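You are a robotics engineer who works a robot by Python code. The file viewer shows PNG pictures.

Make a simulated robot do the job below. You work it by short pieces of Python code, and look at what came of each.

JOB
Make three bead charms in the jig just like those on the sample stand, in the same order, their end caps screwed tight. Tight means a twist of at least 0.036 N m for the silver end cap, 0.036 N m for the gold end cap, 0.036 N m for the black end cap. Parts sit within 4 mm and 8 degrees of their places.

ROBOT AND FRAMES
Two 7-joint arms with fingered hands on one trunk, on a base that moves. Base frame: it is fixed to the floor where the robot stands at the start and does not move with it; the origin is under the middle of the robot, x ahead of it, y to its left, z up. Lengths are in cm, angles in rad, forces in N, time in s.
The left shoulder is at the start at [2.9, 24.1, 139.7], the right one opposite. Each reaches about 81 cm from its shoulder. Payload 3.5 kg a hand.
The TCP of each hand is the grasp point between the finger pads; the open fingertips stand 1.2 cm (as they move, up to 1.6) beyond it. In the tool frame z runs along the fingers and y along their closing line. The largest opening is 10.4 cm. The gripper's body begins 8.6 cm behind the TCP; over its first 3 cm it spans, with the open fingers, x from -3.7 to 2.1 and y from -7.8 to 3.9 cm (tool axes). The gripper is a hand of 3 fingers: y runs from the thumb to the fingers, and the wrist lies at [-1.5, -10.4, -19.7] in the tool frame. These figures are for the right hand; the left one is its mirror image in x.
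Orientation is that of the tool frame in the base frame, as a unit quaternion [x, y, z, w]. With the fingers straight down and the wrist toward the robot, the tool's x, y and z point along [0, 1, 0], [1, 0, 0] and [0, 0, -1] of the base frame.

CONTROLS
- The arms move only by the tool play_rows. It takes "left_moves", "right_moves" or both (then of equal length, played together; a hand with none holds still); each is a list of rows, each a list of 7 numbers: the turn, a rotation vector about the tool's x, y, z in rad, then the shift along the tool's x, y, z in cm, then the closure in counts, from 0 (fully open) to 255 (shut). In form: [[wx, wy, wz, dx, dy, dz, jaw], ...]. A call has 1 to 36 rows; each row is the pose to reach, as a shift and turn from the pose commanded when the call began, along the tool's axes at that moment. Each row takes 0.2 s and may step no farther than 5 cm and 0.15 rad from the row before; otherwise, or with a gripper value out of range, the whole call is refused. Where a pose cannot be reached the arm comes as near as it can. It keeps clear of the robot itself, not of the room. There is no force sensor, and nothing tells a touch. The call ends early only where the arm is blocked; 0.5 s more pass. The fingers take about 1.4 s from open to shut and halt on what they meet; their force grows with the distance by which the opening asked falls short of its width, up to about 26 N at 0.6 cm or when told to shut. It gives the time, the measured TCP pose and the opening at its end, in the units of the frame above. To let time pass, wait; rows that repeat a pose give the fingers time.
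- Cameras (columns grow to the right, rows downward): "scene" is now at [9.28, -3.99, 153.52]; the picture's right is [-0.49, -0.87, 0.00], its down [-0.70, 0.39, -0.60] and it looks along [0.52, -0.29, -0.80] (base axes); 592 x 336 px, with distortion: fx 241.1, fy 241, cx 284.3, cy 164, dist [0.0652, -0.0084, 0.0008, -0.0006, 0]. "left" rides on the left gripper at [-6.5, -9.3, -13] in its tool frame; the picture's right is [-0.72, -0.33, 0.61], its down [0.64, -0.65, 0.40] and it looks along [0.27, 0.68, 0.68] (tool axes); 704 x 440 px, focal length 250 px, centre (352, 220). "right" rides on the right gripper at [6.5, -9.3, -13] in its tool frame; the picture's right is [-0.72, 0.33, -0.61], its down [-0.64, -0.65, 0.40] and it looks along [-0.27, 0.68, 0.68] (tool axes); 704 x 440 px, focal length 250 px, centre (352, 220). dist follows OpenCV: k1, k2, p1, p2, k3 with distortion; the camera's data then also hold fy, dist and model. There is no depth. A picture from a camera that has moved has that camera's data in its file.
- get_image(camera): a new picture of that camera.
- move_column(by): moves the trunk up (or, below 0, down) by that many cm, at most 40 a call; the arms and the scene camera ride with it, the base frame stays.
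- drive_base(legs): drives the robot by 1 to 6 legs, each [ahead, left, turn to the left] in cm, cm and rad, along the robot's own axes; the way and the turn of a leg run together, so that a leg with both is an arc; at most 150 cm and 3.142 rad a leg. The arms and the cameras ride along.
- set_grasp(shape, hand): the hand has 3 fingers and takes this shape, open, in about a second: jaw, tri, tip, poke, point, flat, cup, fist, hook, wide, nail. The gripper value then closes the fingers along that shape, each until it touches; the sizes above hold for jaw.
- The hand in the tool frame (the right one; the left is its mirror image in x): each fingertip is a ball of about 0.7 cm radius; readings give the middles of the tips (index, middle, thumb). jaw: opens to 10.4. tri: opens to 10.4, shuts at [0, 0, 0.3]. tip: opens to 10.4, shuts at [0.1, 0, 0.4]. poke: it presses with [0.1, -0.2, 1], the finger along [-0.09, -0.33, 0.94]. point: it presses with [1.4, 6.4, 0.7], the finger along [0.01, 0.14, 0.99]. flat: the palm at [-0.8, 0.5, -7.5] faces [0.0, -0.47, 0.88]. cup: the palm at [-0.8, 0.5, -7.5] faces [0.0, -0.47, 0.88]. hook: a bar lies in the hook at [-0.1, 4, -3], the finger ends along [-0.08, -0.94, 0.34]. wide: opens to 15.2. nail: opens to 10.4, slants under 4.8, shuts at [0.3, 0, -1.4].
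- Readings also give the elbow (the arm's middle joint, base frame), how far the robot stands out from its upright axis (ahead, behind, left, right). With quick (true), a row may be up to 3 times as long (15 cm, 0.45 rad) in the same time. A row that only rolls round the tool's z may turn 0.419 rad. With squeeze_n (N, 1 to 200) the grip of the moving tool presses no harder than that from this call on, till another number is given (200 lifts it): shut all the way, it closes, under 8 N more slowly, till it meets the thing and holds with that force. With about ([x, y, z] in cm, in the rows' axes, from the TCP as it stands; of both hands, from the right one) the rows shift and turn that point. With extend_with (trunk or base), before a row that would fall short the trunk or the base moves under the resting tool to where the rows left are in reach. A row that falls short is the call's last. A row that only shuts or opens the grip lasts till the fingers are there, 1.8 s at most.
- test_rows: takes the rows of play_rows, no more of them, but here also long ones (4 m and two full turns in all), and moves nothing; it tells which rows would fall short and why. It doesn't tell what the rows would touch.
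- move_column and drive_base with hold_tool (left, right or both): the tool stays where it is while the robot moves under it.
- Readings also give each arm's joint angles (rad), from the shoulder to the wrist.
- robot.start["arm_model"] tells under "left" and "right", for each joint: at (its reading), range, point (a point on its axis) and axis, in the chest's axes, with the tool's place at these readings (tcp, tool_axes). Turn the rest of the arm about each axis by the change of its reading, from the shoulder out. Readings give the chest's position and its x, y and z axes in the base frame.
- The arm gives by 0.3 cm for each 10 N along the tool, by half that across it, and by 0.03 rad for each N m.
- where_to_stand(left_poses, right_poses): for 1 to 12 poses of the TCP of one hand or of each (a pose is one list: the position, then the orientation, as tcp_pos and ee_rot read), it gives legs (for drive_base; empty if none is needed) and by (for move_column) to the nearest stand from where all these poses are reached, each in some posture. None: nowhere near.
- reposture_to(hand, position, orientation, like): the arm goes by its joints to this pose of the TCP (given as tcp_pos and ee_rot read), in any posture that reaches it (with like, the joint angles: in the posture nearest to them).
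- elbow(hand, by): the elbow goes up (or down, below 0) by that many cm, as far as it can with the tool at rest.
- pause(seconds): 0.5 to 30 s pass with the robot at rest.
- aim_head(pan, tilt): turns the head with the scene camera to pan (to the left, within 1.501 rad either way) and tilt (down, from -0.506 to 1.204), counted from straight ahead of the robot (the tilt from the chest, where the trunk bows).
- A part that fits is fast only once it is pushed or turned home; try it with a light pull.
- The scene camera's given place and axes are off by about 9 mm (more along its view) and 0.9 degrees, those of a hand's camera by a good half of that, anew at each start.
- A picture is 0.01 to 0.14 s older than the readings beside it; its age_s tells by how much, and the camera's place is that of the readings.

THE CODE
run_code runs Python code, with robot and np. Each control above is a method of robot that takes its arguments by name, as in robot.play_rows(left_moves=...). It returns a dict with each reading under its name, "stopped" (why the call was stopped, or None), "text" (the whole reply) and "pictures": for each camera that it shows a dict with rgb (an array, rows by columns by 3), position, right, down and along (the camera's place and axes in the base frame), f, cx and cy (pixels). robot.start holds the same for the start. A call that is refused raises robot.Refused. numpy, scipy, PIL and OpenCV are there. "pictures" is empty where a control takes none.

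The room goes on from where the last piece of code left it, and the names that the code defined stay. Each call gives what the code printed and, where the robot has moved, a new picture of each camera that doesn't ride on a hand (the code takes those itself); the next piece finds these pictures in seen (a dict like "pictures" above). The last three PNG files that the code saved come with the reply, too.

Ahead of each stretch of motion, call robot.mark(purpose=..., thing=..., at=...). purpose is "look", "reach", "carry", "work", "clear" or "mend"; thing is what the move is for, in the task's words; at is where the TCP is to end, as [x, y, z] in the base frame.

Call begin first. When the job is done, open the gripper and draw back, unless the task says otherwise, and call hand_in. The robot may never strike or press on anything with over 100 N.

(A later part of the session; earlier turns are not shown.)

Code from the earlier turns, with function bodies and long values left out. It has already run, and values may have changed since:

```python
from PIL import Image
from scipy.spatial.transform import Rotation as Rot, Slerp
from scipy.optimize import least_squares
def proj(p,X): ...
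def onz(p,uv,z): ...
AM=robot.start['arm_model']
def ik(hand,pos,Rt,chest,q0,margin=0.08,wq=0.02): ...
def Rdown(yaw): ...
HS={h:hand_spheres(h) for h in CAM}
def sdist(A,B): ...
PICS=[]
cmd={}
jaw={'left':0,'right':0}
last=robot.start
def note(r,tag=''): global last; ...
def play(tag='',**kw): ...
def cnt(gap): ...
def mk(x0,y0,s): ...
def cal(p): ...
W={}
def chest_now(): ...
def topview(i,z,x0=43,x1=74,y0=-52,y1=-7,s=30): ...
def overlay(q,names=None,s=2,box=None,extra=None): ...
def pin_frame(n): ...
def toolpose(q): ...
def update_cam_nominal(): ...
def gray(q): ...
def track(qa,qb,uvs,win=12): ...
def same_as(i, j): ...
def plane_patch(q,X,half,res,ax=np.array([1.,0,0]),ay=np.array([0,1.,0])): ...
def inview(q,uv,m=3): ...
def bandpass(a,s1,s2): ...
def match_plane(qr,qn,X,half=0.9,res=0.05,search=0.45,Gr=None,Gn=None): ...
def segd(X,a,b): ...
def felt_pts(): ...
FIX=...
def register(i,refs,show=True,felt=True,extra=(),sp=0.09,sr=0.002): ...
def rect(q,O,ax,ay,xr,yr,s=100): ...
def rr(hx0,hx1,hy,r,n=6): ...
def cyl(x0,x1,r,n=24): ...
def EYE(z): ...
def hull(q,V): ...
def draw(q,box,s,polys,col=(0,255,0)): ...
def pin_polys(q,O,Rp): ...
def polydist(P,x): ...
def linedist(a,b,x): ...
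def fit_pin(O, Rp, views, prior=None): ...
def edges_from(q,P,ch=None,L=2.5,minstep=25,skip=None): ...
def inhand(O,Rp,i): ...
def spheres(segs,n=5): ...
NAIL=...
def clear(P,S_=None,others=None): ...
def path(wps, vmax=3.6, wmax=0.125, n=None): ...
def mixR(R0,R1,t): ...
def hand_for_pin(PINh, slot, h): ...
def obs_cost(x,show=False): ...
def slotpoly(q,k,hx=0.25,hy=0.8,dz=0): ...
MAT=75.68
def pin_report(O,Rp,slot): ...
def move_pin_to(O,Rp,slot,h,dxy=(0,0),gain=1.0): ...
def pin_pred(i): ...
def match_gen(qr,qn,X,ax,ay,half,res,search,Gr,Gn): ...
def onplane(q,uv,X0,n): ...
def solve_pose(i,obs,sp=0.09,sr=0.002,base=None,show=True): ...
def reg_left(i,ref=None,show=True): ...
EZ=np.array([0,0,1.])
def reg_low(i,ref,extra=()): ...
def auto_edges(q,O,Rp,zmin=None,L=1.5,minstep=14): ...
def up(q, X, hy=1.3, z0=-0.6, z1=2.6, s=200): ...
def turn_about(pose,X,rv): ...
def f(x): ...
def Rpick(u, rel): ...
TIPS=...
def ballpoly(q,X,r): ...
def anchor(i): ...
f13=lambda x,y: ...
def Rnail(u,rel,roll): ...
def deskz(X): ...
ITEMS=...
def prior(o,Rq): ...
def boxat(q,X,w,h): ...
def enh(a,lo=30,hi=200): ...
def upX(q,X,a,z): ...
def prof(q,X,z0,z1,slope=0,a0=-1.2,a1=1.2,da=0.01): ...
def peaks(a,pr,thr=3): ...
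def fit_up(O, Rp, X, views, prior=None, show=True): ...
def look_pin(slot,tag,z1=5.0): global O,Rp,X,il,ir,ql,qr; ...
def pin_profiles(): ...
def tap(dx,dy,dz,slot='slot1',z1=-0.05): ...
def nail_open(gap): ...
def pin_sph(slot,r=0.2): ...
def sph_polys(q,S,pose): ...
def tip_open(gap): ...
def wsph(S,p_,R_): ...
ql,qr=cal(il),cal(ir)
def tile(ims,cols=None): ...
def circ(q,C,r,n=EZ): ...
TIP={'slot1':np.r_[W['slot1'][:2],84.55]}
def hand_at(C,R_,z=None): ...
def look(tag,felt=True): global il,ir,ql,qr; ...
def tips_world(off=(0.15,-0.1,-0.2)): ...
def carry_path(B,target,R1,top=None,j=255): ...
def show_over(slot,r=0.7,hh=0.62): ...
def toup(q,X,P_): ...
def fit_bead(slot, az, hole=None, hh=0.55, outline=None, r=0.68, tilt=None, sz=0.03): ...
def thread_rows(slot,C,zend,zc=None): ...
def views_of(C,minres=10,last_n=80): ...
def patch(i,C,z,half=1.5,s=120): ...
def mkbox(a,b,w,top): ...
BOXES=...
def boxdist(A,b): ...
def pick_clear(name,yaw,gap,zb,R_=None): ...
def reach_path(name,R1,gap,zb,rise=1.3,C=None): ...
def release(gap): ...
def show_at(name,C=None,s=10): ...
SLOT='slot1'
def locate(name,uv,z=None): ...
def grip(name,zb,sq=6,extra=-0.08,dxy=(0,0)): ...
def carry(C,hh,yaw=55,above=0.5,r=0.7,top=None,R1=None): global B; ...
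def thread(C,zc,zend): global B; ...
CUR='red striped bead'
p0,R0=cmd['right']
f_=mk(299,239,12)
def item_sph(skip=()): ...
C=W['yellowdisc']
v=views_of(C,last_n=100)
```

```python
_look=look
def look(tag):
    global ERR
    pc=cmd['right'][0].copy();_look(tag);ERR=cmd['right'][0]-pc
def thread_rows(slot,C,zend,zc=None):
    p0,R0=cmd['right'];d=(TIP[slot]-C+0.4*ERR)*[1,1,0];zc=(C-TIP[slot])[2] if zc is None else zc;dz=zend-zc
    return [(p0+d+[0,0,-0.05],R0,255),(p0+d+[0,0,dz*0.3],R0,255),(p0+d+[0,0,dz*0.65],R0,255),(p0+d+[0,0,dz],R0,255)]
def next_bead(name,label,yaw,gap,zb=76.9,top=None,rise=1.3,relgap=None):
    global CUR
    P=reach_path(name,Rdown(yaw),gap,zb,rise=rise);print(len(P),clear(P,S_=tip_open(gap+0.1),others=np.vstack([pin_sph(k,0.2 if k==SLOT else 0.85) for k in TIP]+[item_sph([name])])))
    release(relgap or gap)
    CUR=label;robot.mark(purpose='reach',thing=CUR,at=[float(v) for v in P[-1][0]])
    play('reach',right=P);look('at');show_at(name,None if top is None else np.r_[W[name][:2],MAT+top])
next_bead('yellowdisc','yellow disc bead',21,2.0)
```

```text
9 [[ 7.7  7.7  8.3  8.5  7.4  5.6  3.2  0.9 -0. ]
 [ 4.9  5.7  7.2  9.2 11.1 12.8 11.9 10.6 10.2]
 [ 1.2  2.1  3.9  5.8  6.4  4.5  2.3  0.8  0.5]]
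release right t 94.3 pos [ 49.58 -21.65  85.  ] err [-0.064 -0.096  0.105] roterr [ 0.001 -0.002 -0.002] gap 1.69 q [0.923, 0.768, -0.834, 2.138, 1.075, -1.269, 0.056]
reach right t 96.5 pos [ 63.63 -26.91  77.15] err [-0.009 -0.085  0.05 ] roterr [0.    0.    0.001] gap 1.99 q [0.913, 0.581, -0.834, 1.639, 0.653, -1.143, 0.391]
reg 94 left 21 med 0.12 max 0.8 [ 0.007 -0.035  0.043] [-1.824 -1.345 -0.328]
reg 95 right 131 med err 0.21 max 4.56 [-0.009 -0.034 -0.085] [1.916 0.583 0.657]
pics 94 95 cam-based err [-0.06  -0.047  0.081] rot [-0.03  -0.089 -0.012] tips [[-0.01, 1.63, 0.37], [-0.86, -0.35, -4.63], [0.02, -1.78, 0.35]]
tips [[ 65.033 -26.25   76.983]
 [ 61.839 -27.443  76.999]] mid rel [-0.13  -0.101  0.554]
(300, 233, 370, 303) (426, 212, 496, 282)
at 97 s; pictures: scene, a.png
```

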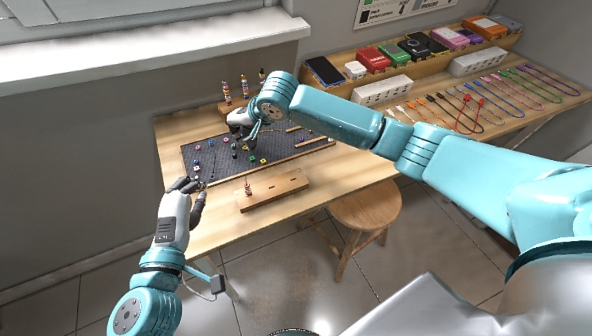

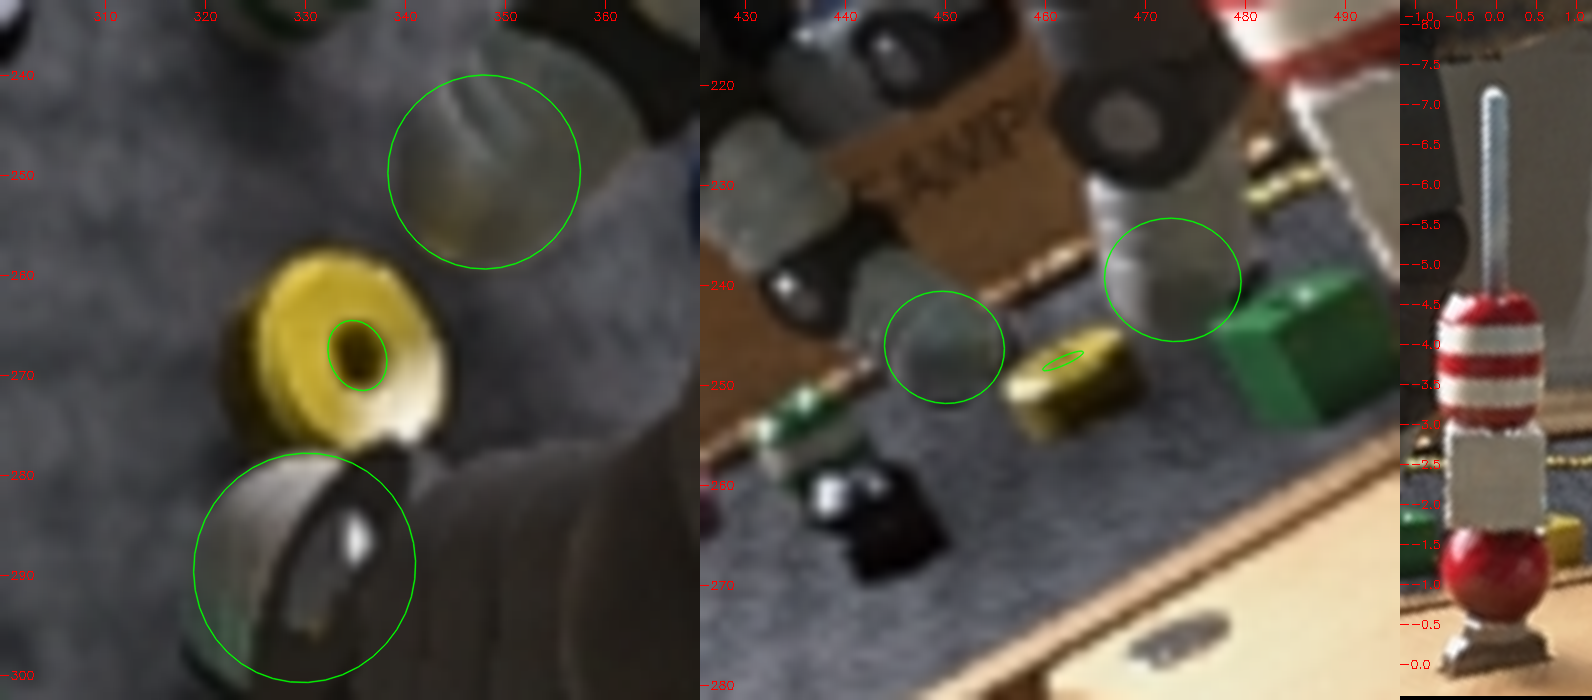

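```python
grip('yellowdisc',76.45,sq=8,extra=0,dxy=(0.03,0.02))
```

```text
move [ 0.09   0.067 -0.531]
grip right t 98.1 pos [ 63.69 -26.93  76.8 ] err [ 0.021 -0.126  0.15 ] roterr [ 0.003 -0.002 -0.001] gap 0.85 q [0.906, 0.576, -0.836, 1.627, 0.644, -1.127, 0.387]
reg 96 left 21 med 0.11 max 0.9 [ 0.014 -0.035  0.03 ] [-1.916 -1.203 -0.781]
reg 97 right 126 med err 0.24 max 4.66 [-0.003  0.026 -0.042] [ 1.157 -0.254  0.144]
pics 96 97 cam-based err [0.029 0.028 0.105] rot [ 0.076 -0.245  0.013] tips [[0.02, 1.29, 0.46], [-0.87, -0.44, -4.9], [0.02, -1.13, 0.28]]
tips [[ 64.825 -26.247  76.472]
 [ 62.565 -27.115  76.638]] mid rel [0.129 0.064 0.118]
(303, 233, 373, 303) (426, 212, 496, 282)
at 98 s; pictures: scene, a.png
```

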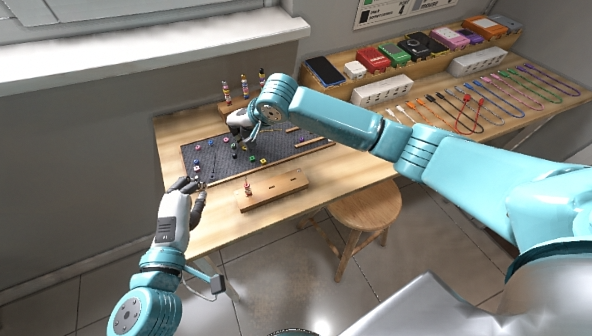

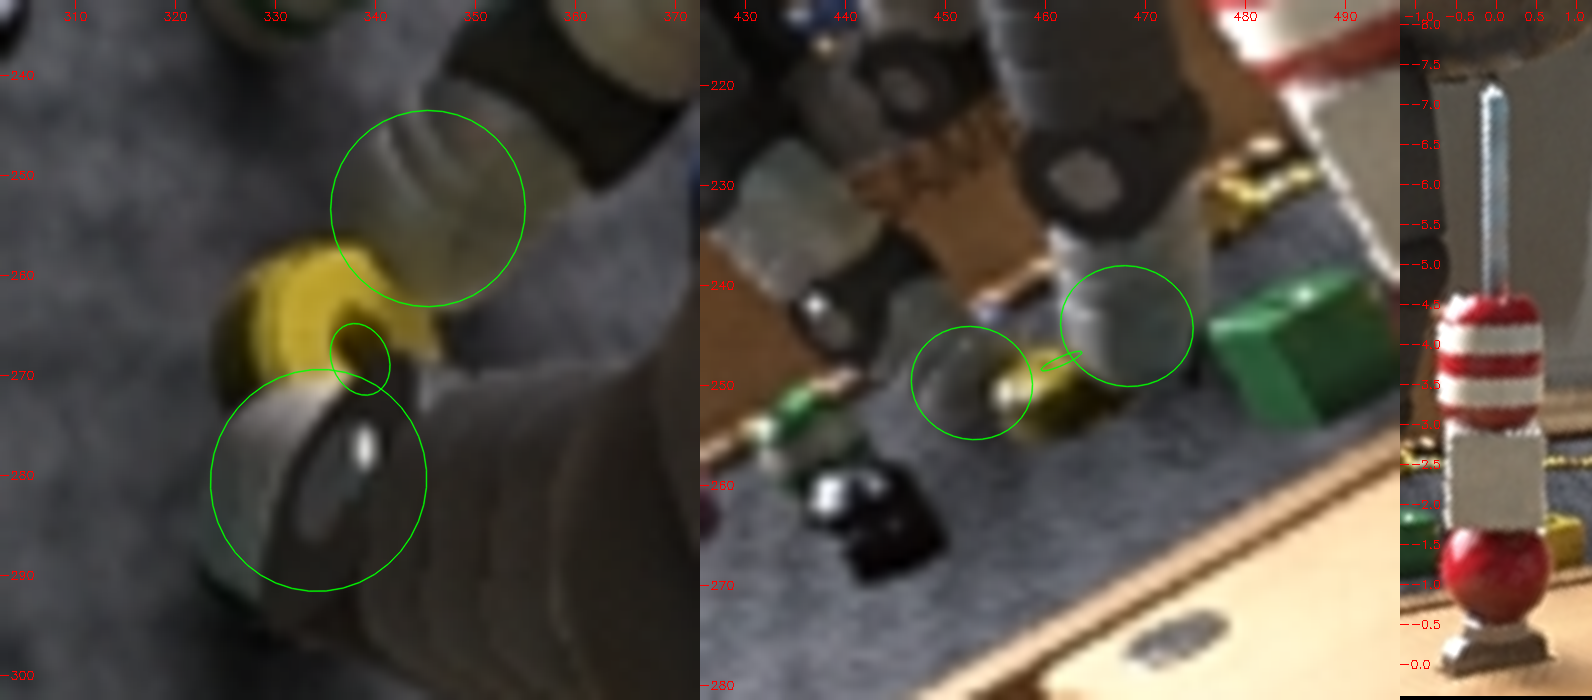

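```python
p0,R0=cmd['right'];Cd=W['yellowdisc']-[0,0,0.38]+[0.06,0.04,0];B=R0.T@(Cd-p0);print(B)
P=[(p0+[0,0,z],R0,255) for z in(0.5,1.2,1.7)]
robot.mark(purpose='carry',thing=CUR,at=[float(v) for v in P[-1][0]]);play('lift',right=P);look('lift')
C=cmd['right'][0]+cmd['right'][1]@B
Image.fromarray(tile([draw(qr,boxat(qr,C,64,64),12,[circ(qr,C+[0,0,.38],0.25)]),up(ql,C,hy=2.0,z0=-2,z1=2,s=192)])).save('a.png')
```

```text
[ 0.093 -0.046  0.698]
lift right t 99.3 pos [ 63.76 -26.79  78.35] err [ 0.062 -0.014 -0.105] roterr [-0.     0.003 -0.001] gap 0.0 q [0.93, 0.581, -0.826, 1.651, 0.665, -1.171, 0.391]
reg 98 left 21 med 0.12 max 0.6 [ 0.003 -0.035  0.036] [-1.765 -1.271 -0.57 ]
reg 99 right 132 med err 0.24 max 4.66 [ 0.015  0.08  -0.09 ] [ 0.284  1.423 -0.486]
pics 98 99 cam-based err [ 0.056 -0.062 -0.126] rot [-0.067  0.212 -0.01 ] tips [[0.14, 0.82, 0.39], [-0.92, -0.41, -4.87], [0.04, -0.65, 0.22]]
at 99 s; pictures: scene, a.png
```

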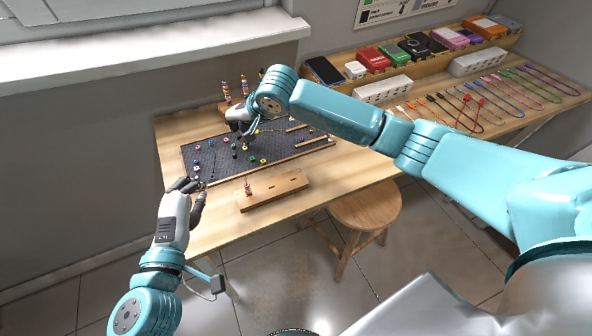

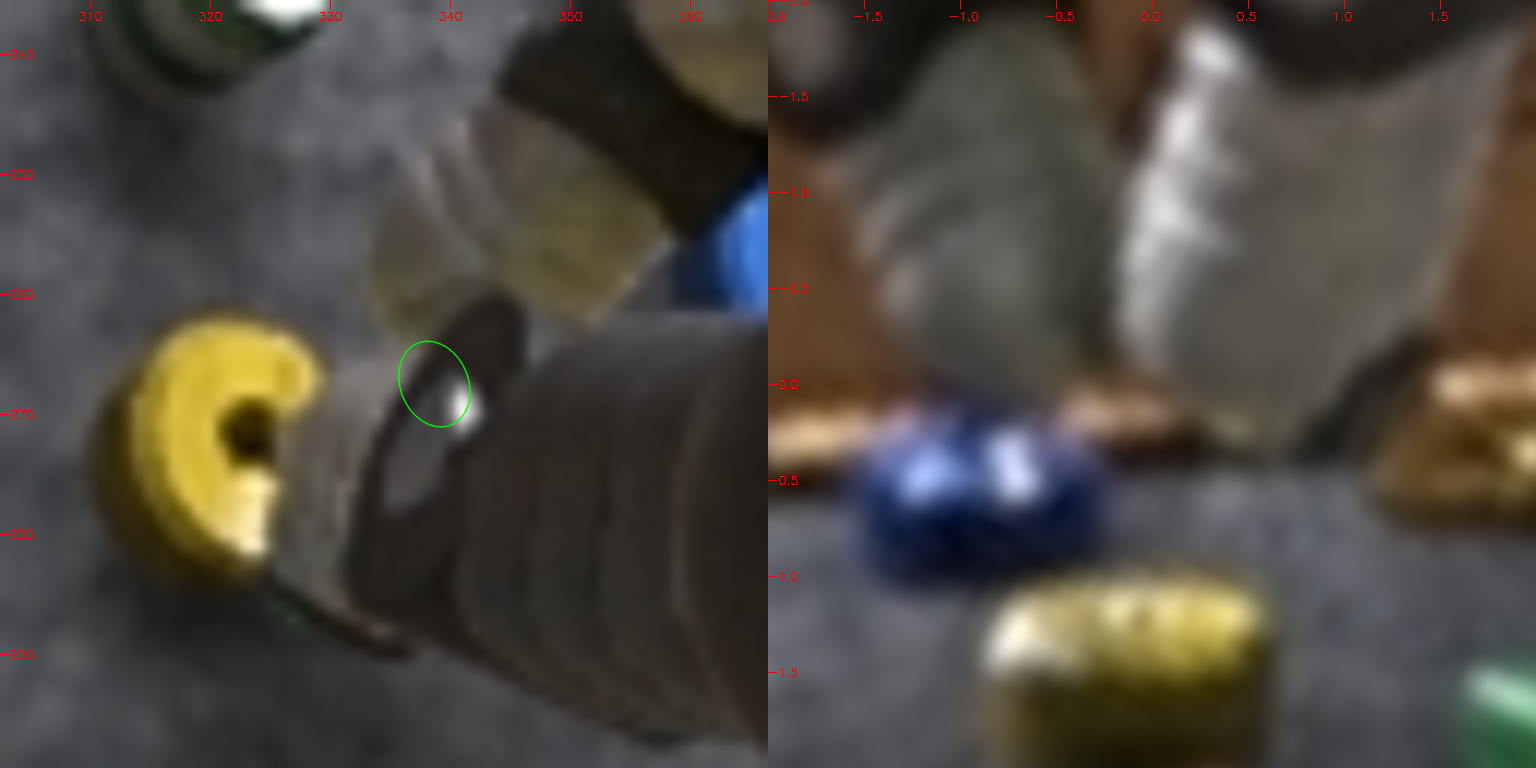

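```python
W['yellowdisc'][:2]=onz(qr,mk(*boxat(qr,C,64,64)[:2],12)(250,432),76.44)[:2];print(W['yellowdisc']);ITEMS['yellowdisc']=W['yellowdisc']
NP=np.array([0.3,-0.05,-1.42])
def nail_clear(C,R_,gap,skip,zb=0.62,extra=None):
    p_=np.r_[C[:2],MAT+zb]-R_@NP;A=wsph(nail_open(gap),p_,R_)
    d={k:boxdist(A,b) for k,b in BOXES.items()};d.update({k:sdist(A,item_sph([j for j in ITEMS if j!=k])) for k in ITEMS if k not in skip})
    if extra is not None: d['x']=sdist(A,extra)
    k=min(d,key=d.get);return round(float(d[k]),2),k
def lying(n):
    e,u,_=pin_frame(n);v=np.cross(EZ,u);return np.array([np.r_[(e+u*a+v*b)[:2],MAT+0.4,0.35] for a in(-.35,.2,.75) for b in(-.4,.4)]+[np.r_[(e+u*a)[:2],MAT+0.25,0.2] for a in np.arange(1.3,7.9,.4)])
LY=np.vstack([lying('gold'),lying('black')])
q0=np.array(last['right_joint angles'])
for y in list(range(-50,-9,5))+list(range(75,96,5))+list(range(130,156,5)):
    q_,e_=ik('right',np.r_[W['yellowdisc'][:2],74.7],Rdown(y),chest_now(),q0);print(y,nail_clear(W['yellowdisc'],Rdown(y),2.1,['yellowdisc'],extra=LY),q_.round(2),round(e_,2))
print(AM['right']['range'])
Image.fromarray(tile([np.array(Image.fromarray(PICS[i]['rgb'][210:310,290:400]).resize((770,700),Image.BICUBIC)) for i in(13,45)])).save('a.png')
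```

```text
[ 63.562 -26.523  76.436]
-50 (-0.26, 'blackcap') [ 0.92  0.19 -0.84  1.39 -0.02 -1.78  1.51] 0.0
-45 (0.04, 'blackcap') [ 0.9   0.22 -0.84  1.44 -0.01 -1.74  1.44] 0.0
-40 (0.3, 'blackcap') [ 0.89  0.24 -0.84  1.48  0.01 -1.69  1.37] 0.0
-35 (0.26, 'bluedisc') [ 0.87  0.27 -0.83  1.51  0.03 -1.65  1.31] 0.0
-30 (0.03, 'bluedisc') [ 0.86  0.3  -0.83  1.54  0.06 -1.6   1.24] 0.0
-25 (-0.12, 'bluedisc') [ 0.85  0.33 -0.83  1.57  0.09 -1.55  1.17] 0.0
-20 (-0.14, 'bluedisc') [ 0.84  0.36 -0.82  1.59  0.12 -1.5   1.1 ] 0.0
-15 (-0.43, 'greencube') [ 0.84  0.39 -0.82  1.61  0.16 -1.45  1.02] 0.0
-10 (-0.75, 'greencube') [ 0.84  0.41 -0.82  1.62  0.21 -1.39  0.95] 0.0
75 (-0.38, 'greenstripe') [ 1.07  0.48 -0.85  1.12  1.41 -1.19 -1.  ] 0.0
80 (-0.14, 'greenstripe') [ 1.11  0.46 -0.88  1.05  1.47 -1.23 -1.11] 0.0
85 (0.1, 'greenstripe') [ 1.11  0.41 -0.82  0.98  1.44 -1.31 -1.23] 0.0
90 (-0.13, 'blackcap') [ 1.17  0.4  -0.91  0.9   1.54 -1.33 -1.34] 0.0
95 (-0.4, 'blackcap') [ 1.2   0.36 -0.9   0.81  1.54 -1.39 -1.45] 0.0
130 (-0.14, 'blackcap') [ 1.45  0.08 -1.42  0.2   1.91 -1.61 -2.22] 1.62
135 (0.14, 'blackcap') [ 1.46  0.07 -1.45  0.2   1.91 -1.63 -2.28] 2.0
140 (0.31, 'bluedisc') [ 1.47  0.06 -1.5   0.2   1.92 -1.65 -2.35] 2.35
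145 (0.05, 'bluedisc') [ 1.47  0.05 -1.52  0.2   1.9  -1.67 -2.41] 2.66
150 (-0.2, 'bluedisc') [ 1.48  0.04 -1.55  0.2   1.9  -1.69 -2.48] 2.93
155 (-0.37, 'bluedisc') [ 1.48  0.02 -1.58  0.2   1.89 -1.71 -2.55] 3.16
[[-1.15192, 2.96706], [-0.40143, 2.56563], [-2.56563, 2.56563], [0.03491, 2.51327], [-2.86234, 2.86234], [-2.00713, 2.00713], [-3.00197, 3.00197]]
at 99 s; pictures: a.png
```

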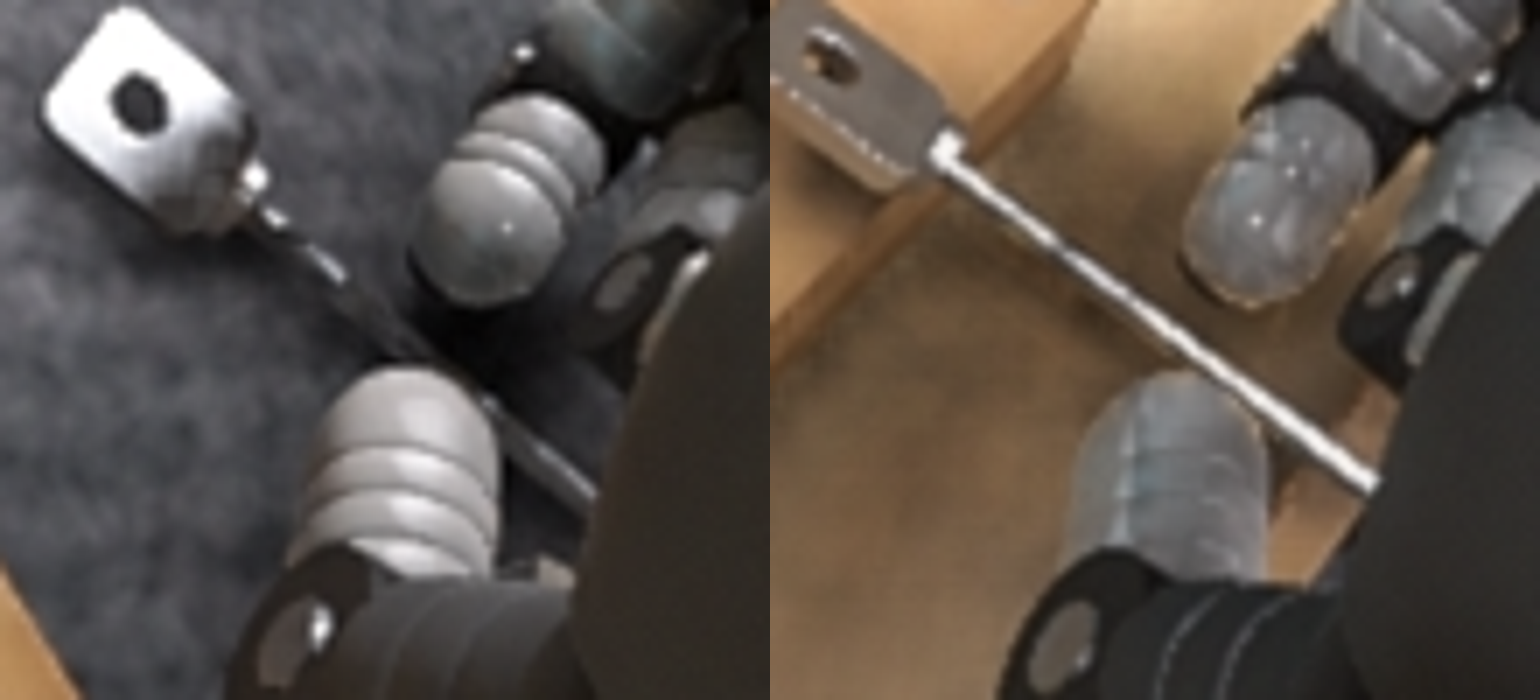

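```python
p0,R0=cmd['right'];Rn=Rdown(-38);pn=np.r_[W['yellowdisc'][:2],MAT+0.62]-Rn@NP;pu=np.r_[pn[:2],80.3]
P=path([(p0,R0,255),(p0+[0,0,1.0],mixR(R0,Rn,0.2),255),(pu,Rn,255)],wmax=0.13)
print(len(P),clear(P,S_=TIPS,others=np.vstack([pin_sph('slot1',0.85),item_sph()])),clear([(pu,Rn,0),(pn,Rn,0)],S_=nail_open(2.1),others=pin_sph('slot1',0.85)))
robot.mark(purpose='mend',thing=CUR,at=[float(v) for v in pu]);play('turn',right=P)
r=note(robot.set_grasp(shape='nail',hand='right'),'nail');jaw['right']=0;HS['right']=NAIL
jo=cnt(2.1);pg=pn+[0,0,0.75]
P=[(pu+(pg-pu)*t,Rn,jo) for t in(0.01,0.05,0.12,0.25,0.45,0.68,0.88,1)]
robot.mark(purpose='reach',thing=CUR,at=[float(v) for v in pg]);play('reach',right=P);look('at');show_at('yellowdisc')
```

```text
10 [[ 1.5  2.   2.4  2.6  2.8  3.   3.1  3.2  3.2  3.2]
 [10.4  9.8  8.9  8.2  7.7  7.5  7.5  7.8  8.1  8.3]
 [ 1.1  1.6  1.9  2.2  2.4  2.5  2.6  2.7  2.7  2.8]] [[ 4.9 -0.5]
 [ 8.3  4.9]
 [ 8.   5.5]]
turn right t 101.8 pos [ 63.45 -26.75  80.47] err [0.033 0.04  0.17 ] roterr [0.002 0.001 0.002] gap 0.0 q [0.948, 0.278, -0.799, 1.607, 0.07, -1.824, 1.297]
reach right t 106.9 pos [ 63.46 -26.83  75.45] err [ 0.043 -0.04  -0.18 ] roterr [-0.001  0.002  0.004] gap 2.11 q [0.894, 0.278, -0.84, 1.522, 0.044, -1.698, 1.344]
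reg 100 left 19 med 0.11 max 0.82 [-0.001 -0.041  0.023] [-1.902 -1.227 -0.431]
reg 101 right 88 med err 0.32 max 6.55 [-0.032  0.012 -0.064] [-0.259 -0.023  0.841]
pics 100 101 cam-based err [-0.043 -0.099 -0.048] rot [0.    0.231 0.24 ] tips [[0.21, 1.88, -1.42], [-0.82, -0.44, -4.63], [0.19, -1.96, -1.51]]
tips [[ 64.998 -27.788  77.166]
 [ 61.95  -25.453  77.268]] mid rel [-0.088 -0.098  0.78 ]
(310, 225, 380, 295) (425, 213, 495, 283)
at 107 s; pictures: scene, a.png
```

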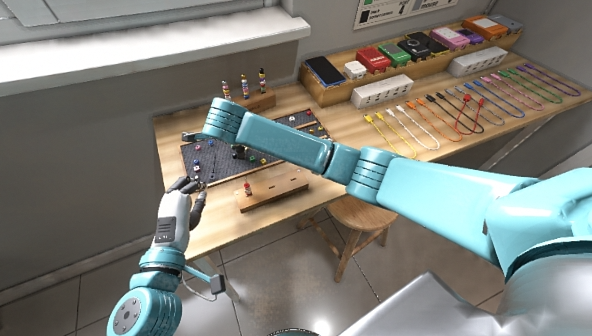

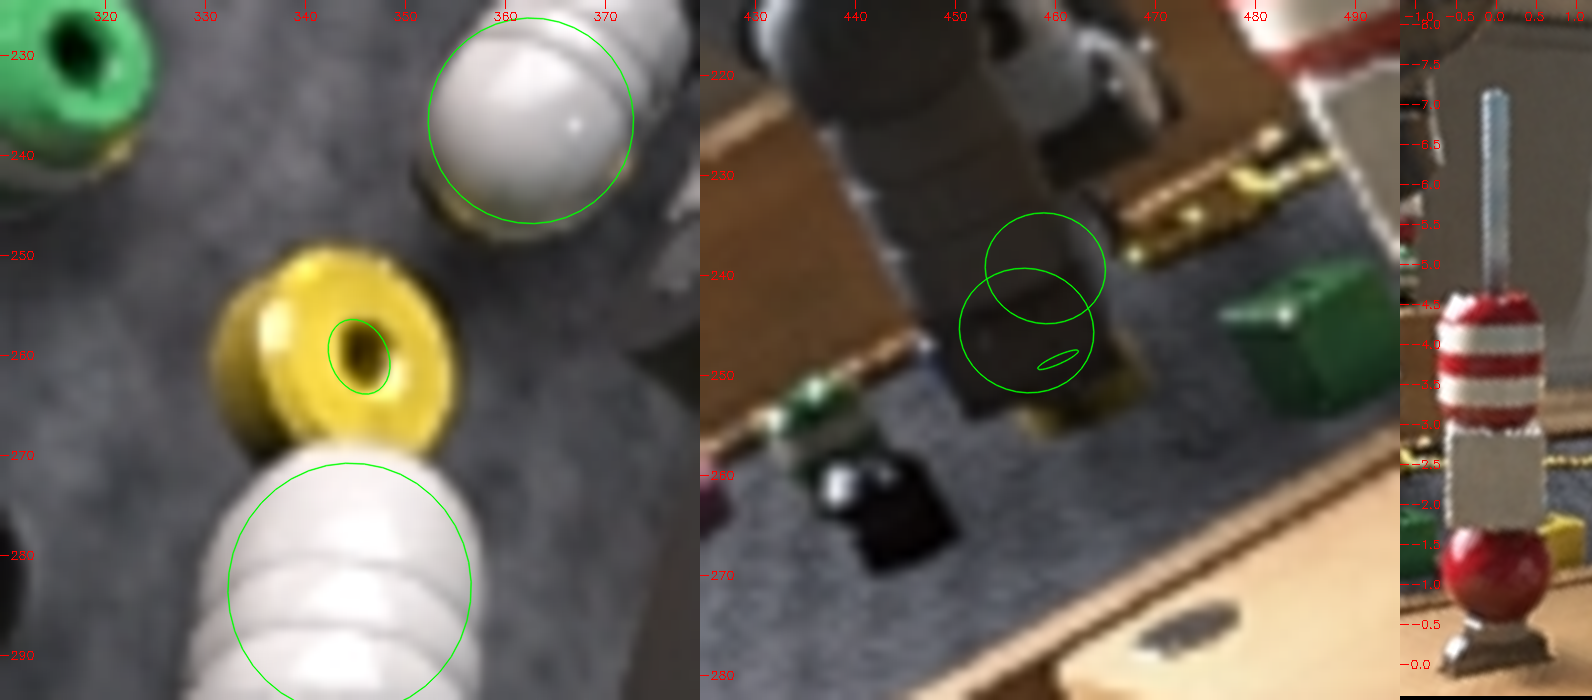

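```python
locate('yellowdisc',mk(310,225,10)(363,351))
def ngrip(name,C,ztcp=74.72,sq=5):
    p0,R0=cmd['right'];pg=np.r_[C[:2],0]-R0@NP*[1,1,0];pg[2]=ztcp;print('move',pg-p0)
    robot.mark(purpose='reach',thing=CUR,at=[float(v) for v in pg])
    play('grip',right=[(p0+(pg-p0)*[.9,.9,.4],R0,jaw['right']),(p0+(pg-p0)*[1,1,.85],R0,jaw['right']),(pg,R0,jaw['right']),(pg,R0,255)],squeeze_n=sq)
    ITEMS.pop(name,None);FIX.pop(name,None);look('grip');show_at(name,C)
NP=np.array([0.28,-0.05,-1.42]);ngrip('yellowdisc',W['yellowdisc'])
```

```text
yellowdisc moved [ 0.037 -0.039]
move [ 0.088  0.076 -0.862]
grip right t 108.4 pos [ 63.68 -26.79  74.82] err [0.218 0.023 0.1  ] roterr [ 0.002 -0.003 -0.001] gap 1.41 q [0.888, 0.271, -0.843, 1.497, 0.035, -1.674, 1.349]
reg 102 left 20 med 0.16 max 0.92 [ 0.002 -0.039  0.022] [-1.818 -1.231 -0.599]
reg 103 right 84 med err 0.32 max 7.14 [ 0.093 -0.02   0.071] [-0.358 -0.313 -1.936]
pics 102 103 cam-based err [0.087 0.008 0.124] rot [-0.033 -0.133 -0.011] tips [[0.21, 1.23, -1.44], [-0.82, -0.44, -4.63], [0.15, -1.58, -1.53]]
tips [[ 64.656 -27.306  76.452]
 [ 62.398 -25.632  76.545]] mid rel [-0.072  0.093  0.062]
(319, 223, 389, 293) (425, 213, 495, 283)
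at 108 s; pictures: scene, a.png
```

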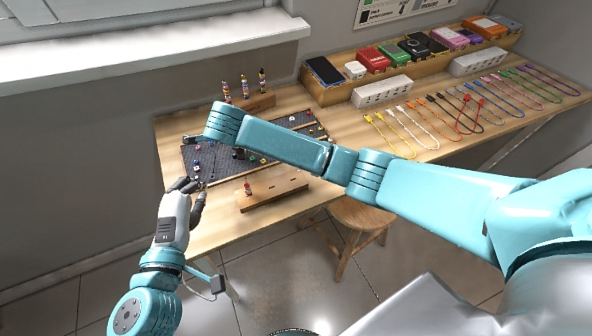

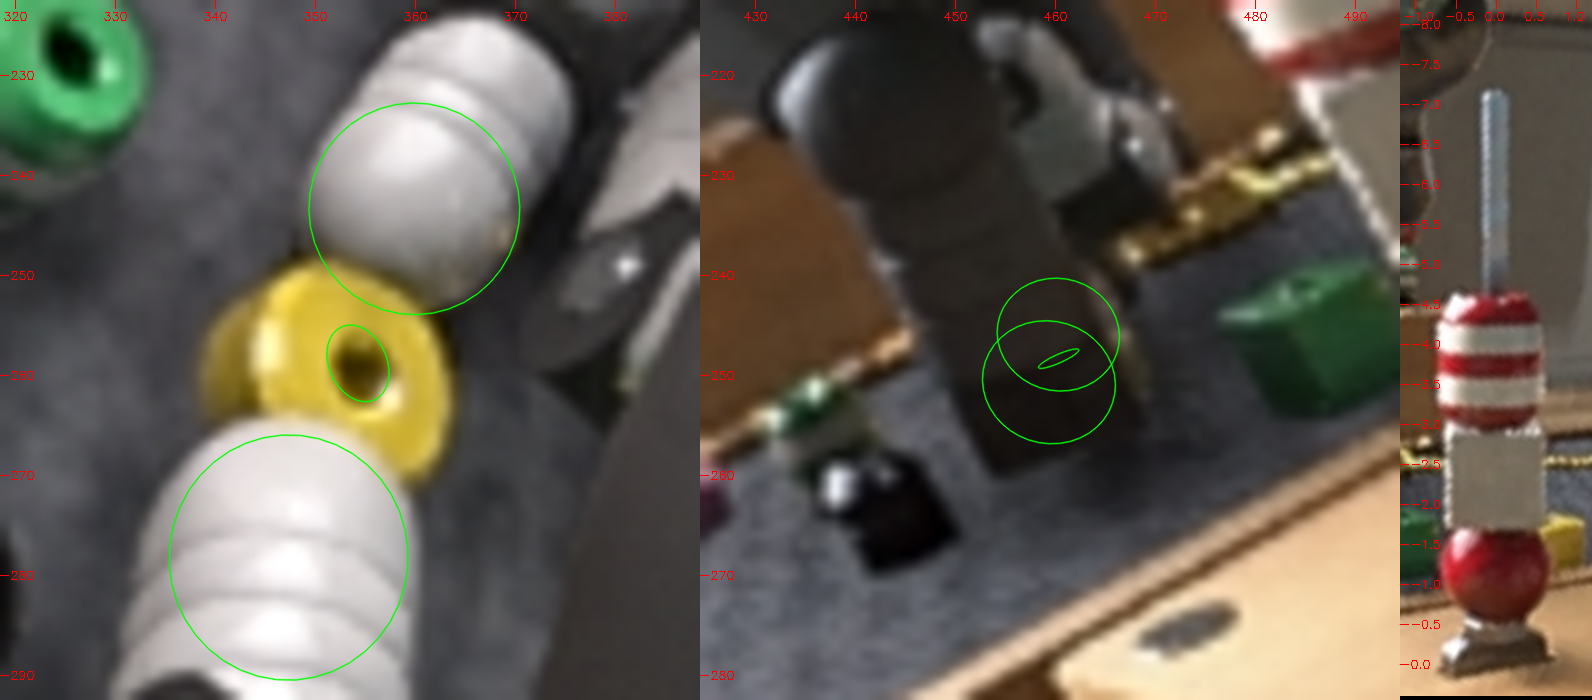

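```python
p0,R0=cmd['right'];Cd=W['yellowdisc']-[0,0,0.38];B=R0.T@(Cd-p0);print(B)
P=[(p0+[0,0,z],R0,255) for z in(0.6,1.4,2.1)]
robot.mark(purpose='carry',thing=CUR,at=[float(v) for v in P[-1][0]]);play('lift',right=P);look('lift')
C=cmd['right'][0]+cmd['right'][1]@B
def show_held(C,hh=0.38,r=0.68): Image.fromarray(tile([draw(qr,boxat(qr,C,64,64),12,[circ(qr,C+[0,0,hh],0.22),circ(qr,C+[0,0,hh],r)]),up(ql,C,hy=2.0,z0=-2,z1=2,s=192)])).save('a.png');print(boxat(qr,C,64,64))
show_held(C)
```

```text
[ 0.222 -0.111 -1.213]
lift right t 109.4 pos [ 63.54 -26.59  76.71] err [-0.009  0.215 -0.234] roterr [ 0.001 -0.002 -0.002] gap 1.02 q [0.906, 0.274, -0.827, 1.541, 0.045, -1.728, 1.33]
reg 104 left 19 med 0.11 max 0.54 [-0.001 -0.047  0.02 ] [-1.721 -1.067 -0.603]
reg 105 right 105 med err 0.29 max 5.92 [ 0.051 -0.026  0.065] [-1.601  0.116 -0.449]
pics 104 105 cam-based err [-0.101  0.018 -0.171] rot [ 0.105  0.186 -0.051] tips [[0.25, 1.2, -1.28], [-0.89, -0.36, -5.55], [0.32, -1.39, -1.5]]
(318, 228, 382, 292)
at 109 s; pictures: scene, a.png
```

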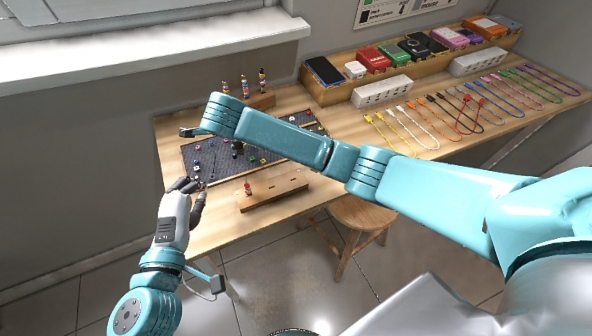

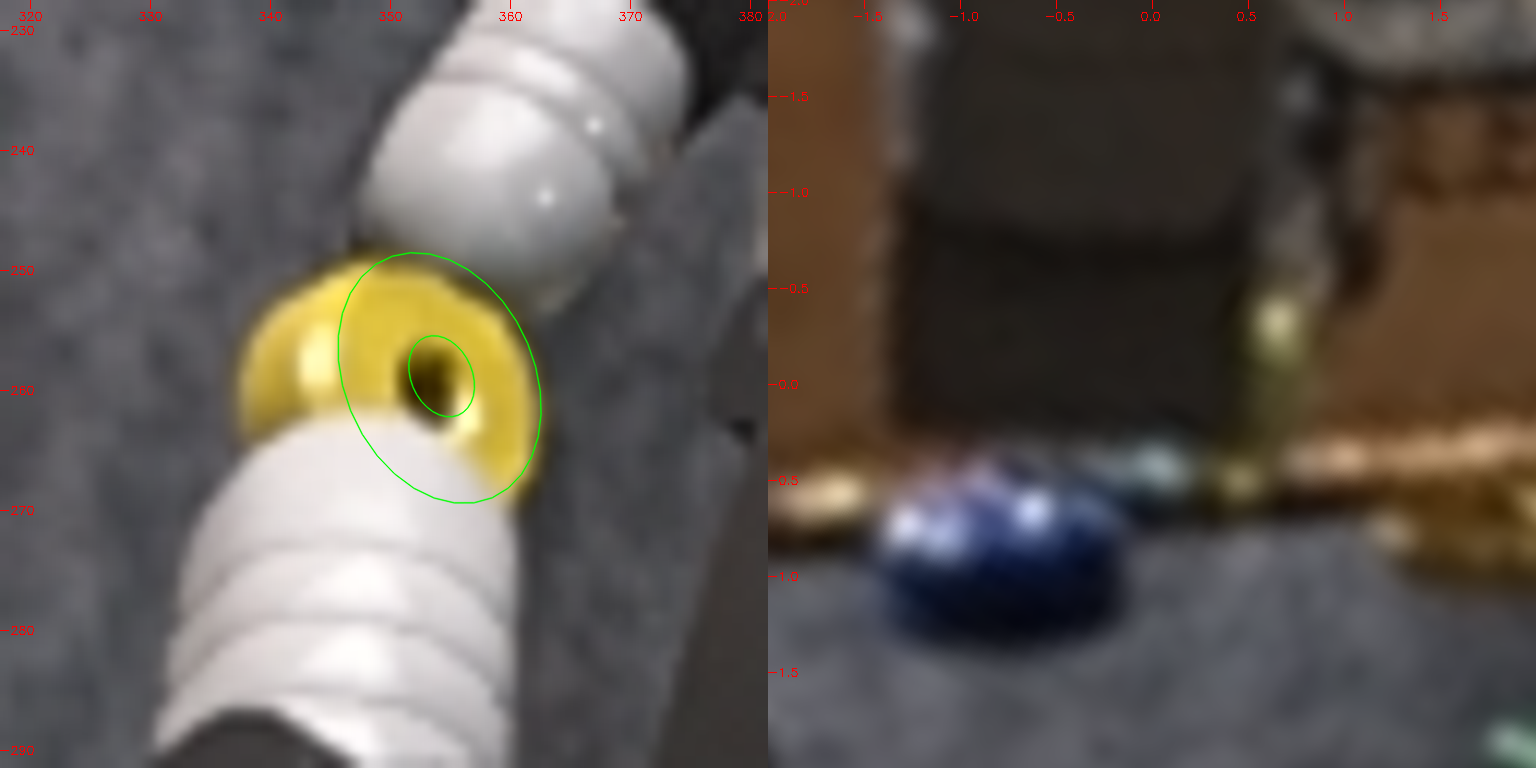

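```python
def hand_sph(gap): return nail_open(gap) if last['right_shape']=='nail' else tip_open(gap)
def carry(C,hh,yaw=55,above=0.5,r=0.7,top=None,R1=None):
    global B
    p0,R0=cmd['right'];B=R0.T@(np.array(C)-p0);print('in hand',B)
    P=carry_path(B,TIP[SLOT]+[0,0,hh+above+0.1],Rdown(yaw) if R1 is None else R1,top=top)
    oth=np.vstack([pin_sph(k,0.2 if k==SLOT else 0.85) for k in TIP]);cl=clear(P,S_=np.vstack([hand_sph(1.3),np.r_[B,0.8]]),others=oth);print(len(P),cl)
    assert cl[1].min()>1.0 and cl[2].min()>-0.05
    robot.mark(purpose='carry',thing=CUR,at=[float(v) for v in P[-1][0]])
    play('carry',right=P);look('over');show_over(SLOT,r,hh)
carry(C,0.4,yaw=48,above=0.6,r=0.75)
```

```text
in hand [ 0.222 -0.111 -1.213]
15 [[2.4 4.6 5.8 6.5 7.  7.4 7.9 8.4 8.1 8.4 8.4 8.5 8.2 7.7 7.5]
 [6.7 7.9 7.7 7.6 7.7 8.2 9.2 9.7 9.4 8.9 7.9 6.7 5.4 4.2 3.9]
 [8.7 8.3 7.3 6.4 5.5 4.8 4.1 3.6 3.4 3.2 3.1 2.7 1.9 0.6 0.2]]
carry right t 112.8 pos [ 49.36 -21.47  84.46] err [-0.077  0.102  0.023] roterr [ 0.     0.    -0.008] gap 1.02 q [0.859, 0.726, -0.805, 2.204, 0.89, -1.346, 0.265]
reg 106 left 23 med 0.09 max 0.59 [ 0.003 -0.037  0.034] [-1.879 -1.184 -0.661]
reg 107 right 18 med err 0.32 max 1.59 [-0.043 -0.051 -0.06 ] [ 1.744 -3.514 -0.901]
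pics 106 107 cam-based err [0.013 0.285 0.139] rot [-0.079  0.159 -0.185] tips [[0.25, 1.2, -1.28], [-0.89, -0.32, -5.73], [0.32, -1.39, -1.5]]
bead rel tip [0.017 0.287 1.239]
(310, 236, 374, 300)
at 113 s; pictures: scene, a.png
```

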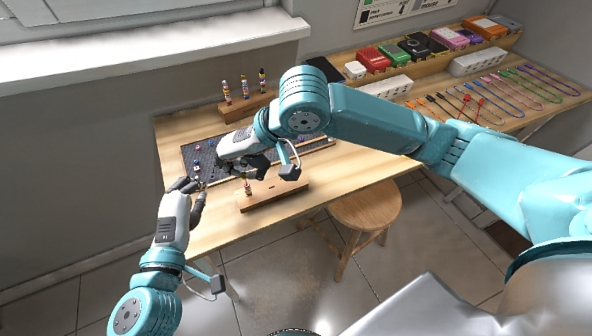

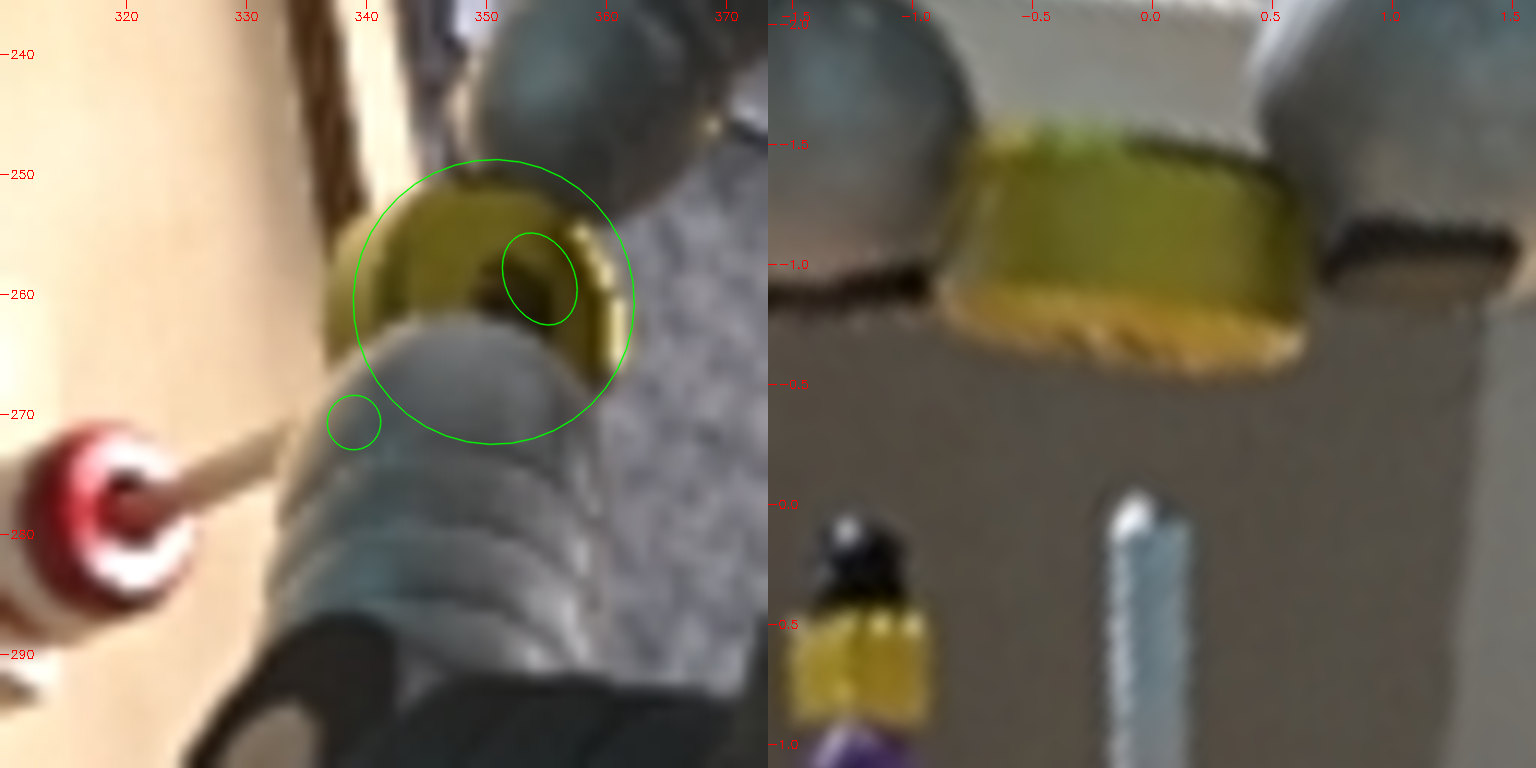

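```python
def fit_bead2(az,hole,H,lean=(0,0),sz=0.08):
    # az: centre of the bottom face in the upright left view; hole: right-picture pixel of the top hole; H: height; lean: (right, away) deg seen from the left camera
    T=TIP[SLOT];C0=cmd['right'][0]+cmd['right'][1]@B;v=(T-ql['position'])*[1,1,0];v/=np.linalg.norm(v);ax=np.array([v[1],-v[0],0])
    n=EZ+np.radians(lean[0])*ax+np.radians(lean[1])*v;n/=np.linalg.norm(n)
    f=lambda x:np.r_[x/0.5,(toup(ql,T,C0+x-n*H/2)[0]-az)/[0.02,sz],(proj(qr,C0+x+n*(H/2-0.04))-hole)/0.4]
    s=least_squares(f,np.zeros(3));C=C0+s.x;print('centre rel tip',C-T,'n',n,'res',s.fun[3:].round(1),'in hand',cmd['right'][1].T@(C-cmd['right'][0]));return C,n
def thread2(C,n,H,zb,depth,level=0.0):
    # zb: measured height of the bottom face above the tip; level: share of the lean to take out
    global B
    p0,R0=cmd['right'];B=R0.T@(C-p0);rv=np.cross(n,EZ)*level;dR=Rot.from_rotvec(rv).as_matrix();n1=dR@n
    Cb=C-n*H/2;p1=Cb+dR@(p0-Cb);R1=dR@R0;d=(TIP[SLOT]-Cb+0.4*ERR)*[1,1,0];dz=-(zb+depth);w=-n1*[1,1,0]*depth*0.7
    P=[(p1+d+[0,0,-0.05],R1,255),(p1+d+[0,0,-zb*0.7],R1,255),(p1+d+w*0.4+[0,0,-zb-depth*0.4],R1,255),(p1+d+w+[0,0,dz],R1,255)]
    robot.mark(purpose='carry',thing=CUR,at=[float(v) for v in P[-1][0]]);play('thread',right=P);look('thread')
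C,n=fit_bead2((-0.12+0.015,0.72),mk(310,236,12)(515,296),0.72,lean=(6,4.8))
thread2(C,n,0.72,0.72,0.65,level=0.6);show_over(SLOT,0.75,0.36)
```

```text
centre rel tip [-0.161  0.236  1.253] n [ 0.001 -0.133  0.991] res [-1.1  2.8 -0.8  1.4] in hand [ 0.318 -0.268 -1.226]
thread right t 114.0 pos [ 49.54 -21.76  83.19] err [-0.076 -0.258 -0.024] roterr [ 0.005 -0.005 -0.004] gap 1.1 q [0.873, 0.703, -0.853, 2.187, 0.829, -1.393, 0.264]
reg 108 left 22 med 0.07 max 0.73 [ 0.009 -0.043  0.029] [-1.83  -1.16  -0.661]
reg 109 right 12 med err 0.74 max 1.57 [0.037 0.018 0.02 ] [ 0.968 -4.011 -0.617]
pics 108 109 cam-based err [-0.058 -0.196  0.03 ] rot [ 0.266 -0.097  0.036] tips [[0.33, 1.27, -1.35], [-0.89, -0.32, -5.73], [0.32, -1.39, -1.5]]
bead rel tip [-0.055 -0.083 -0.085]
(321, 226, 385, 290)
at 114 s; pictures: scene, a.png
```

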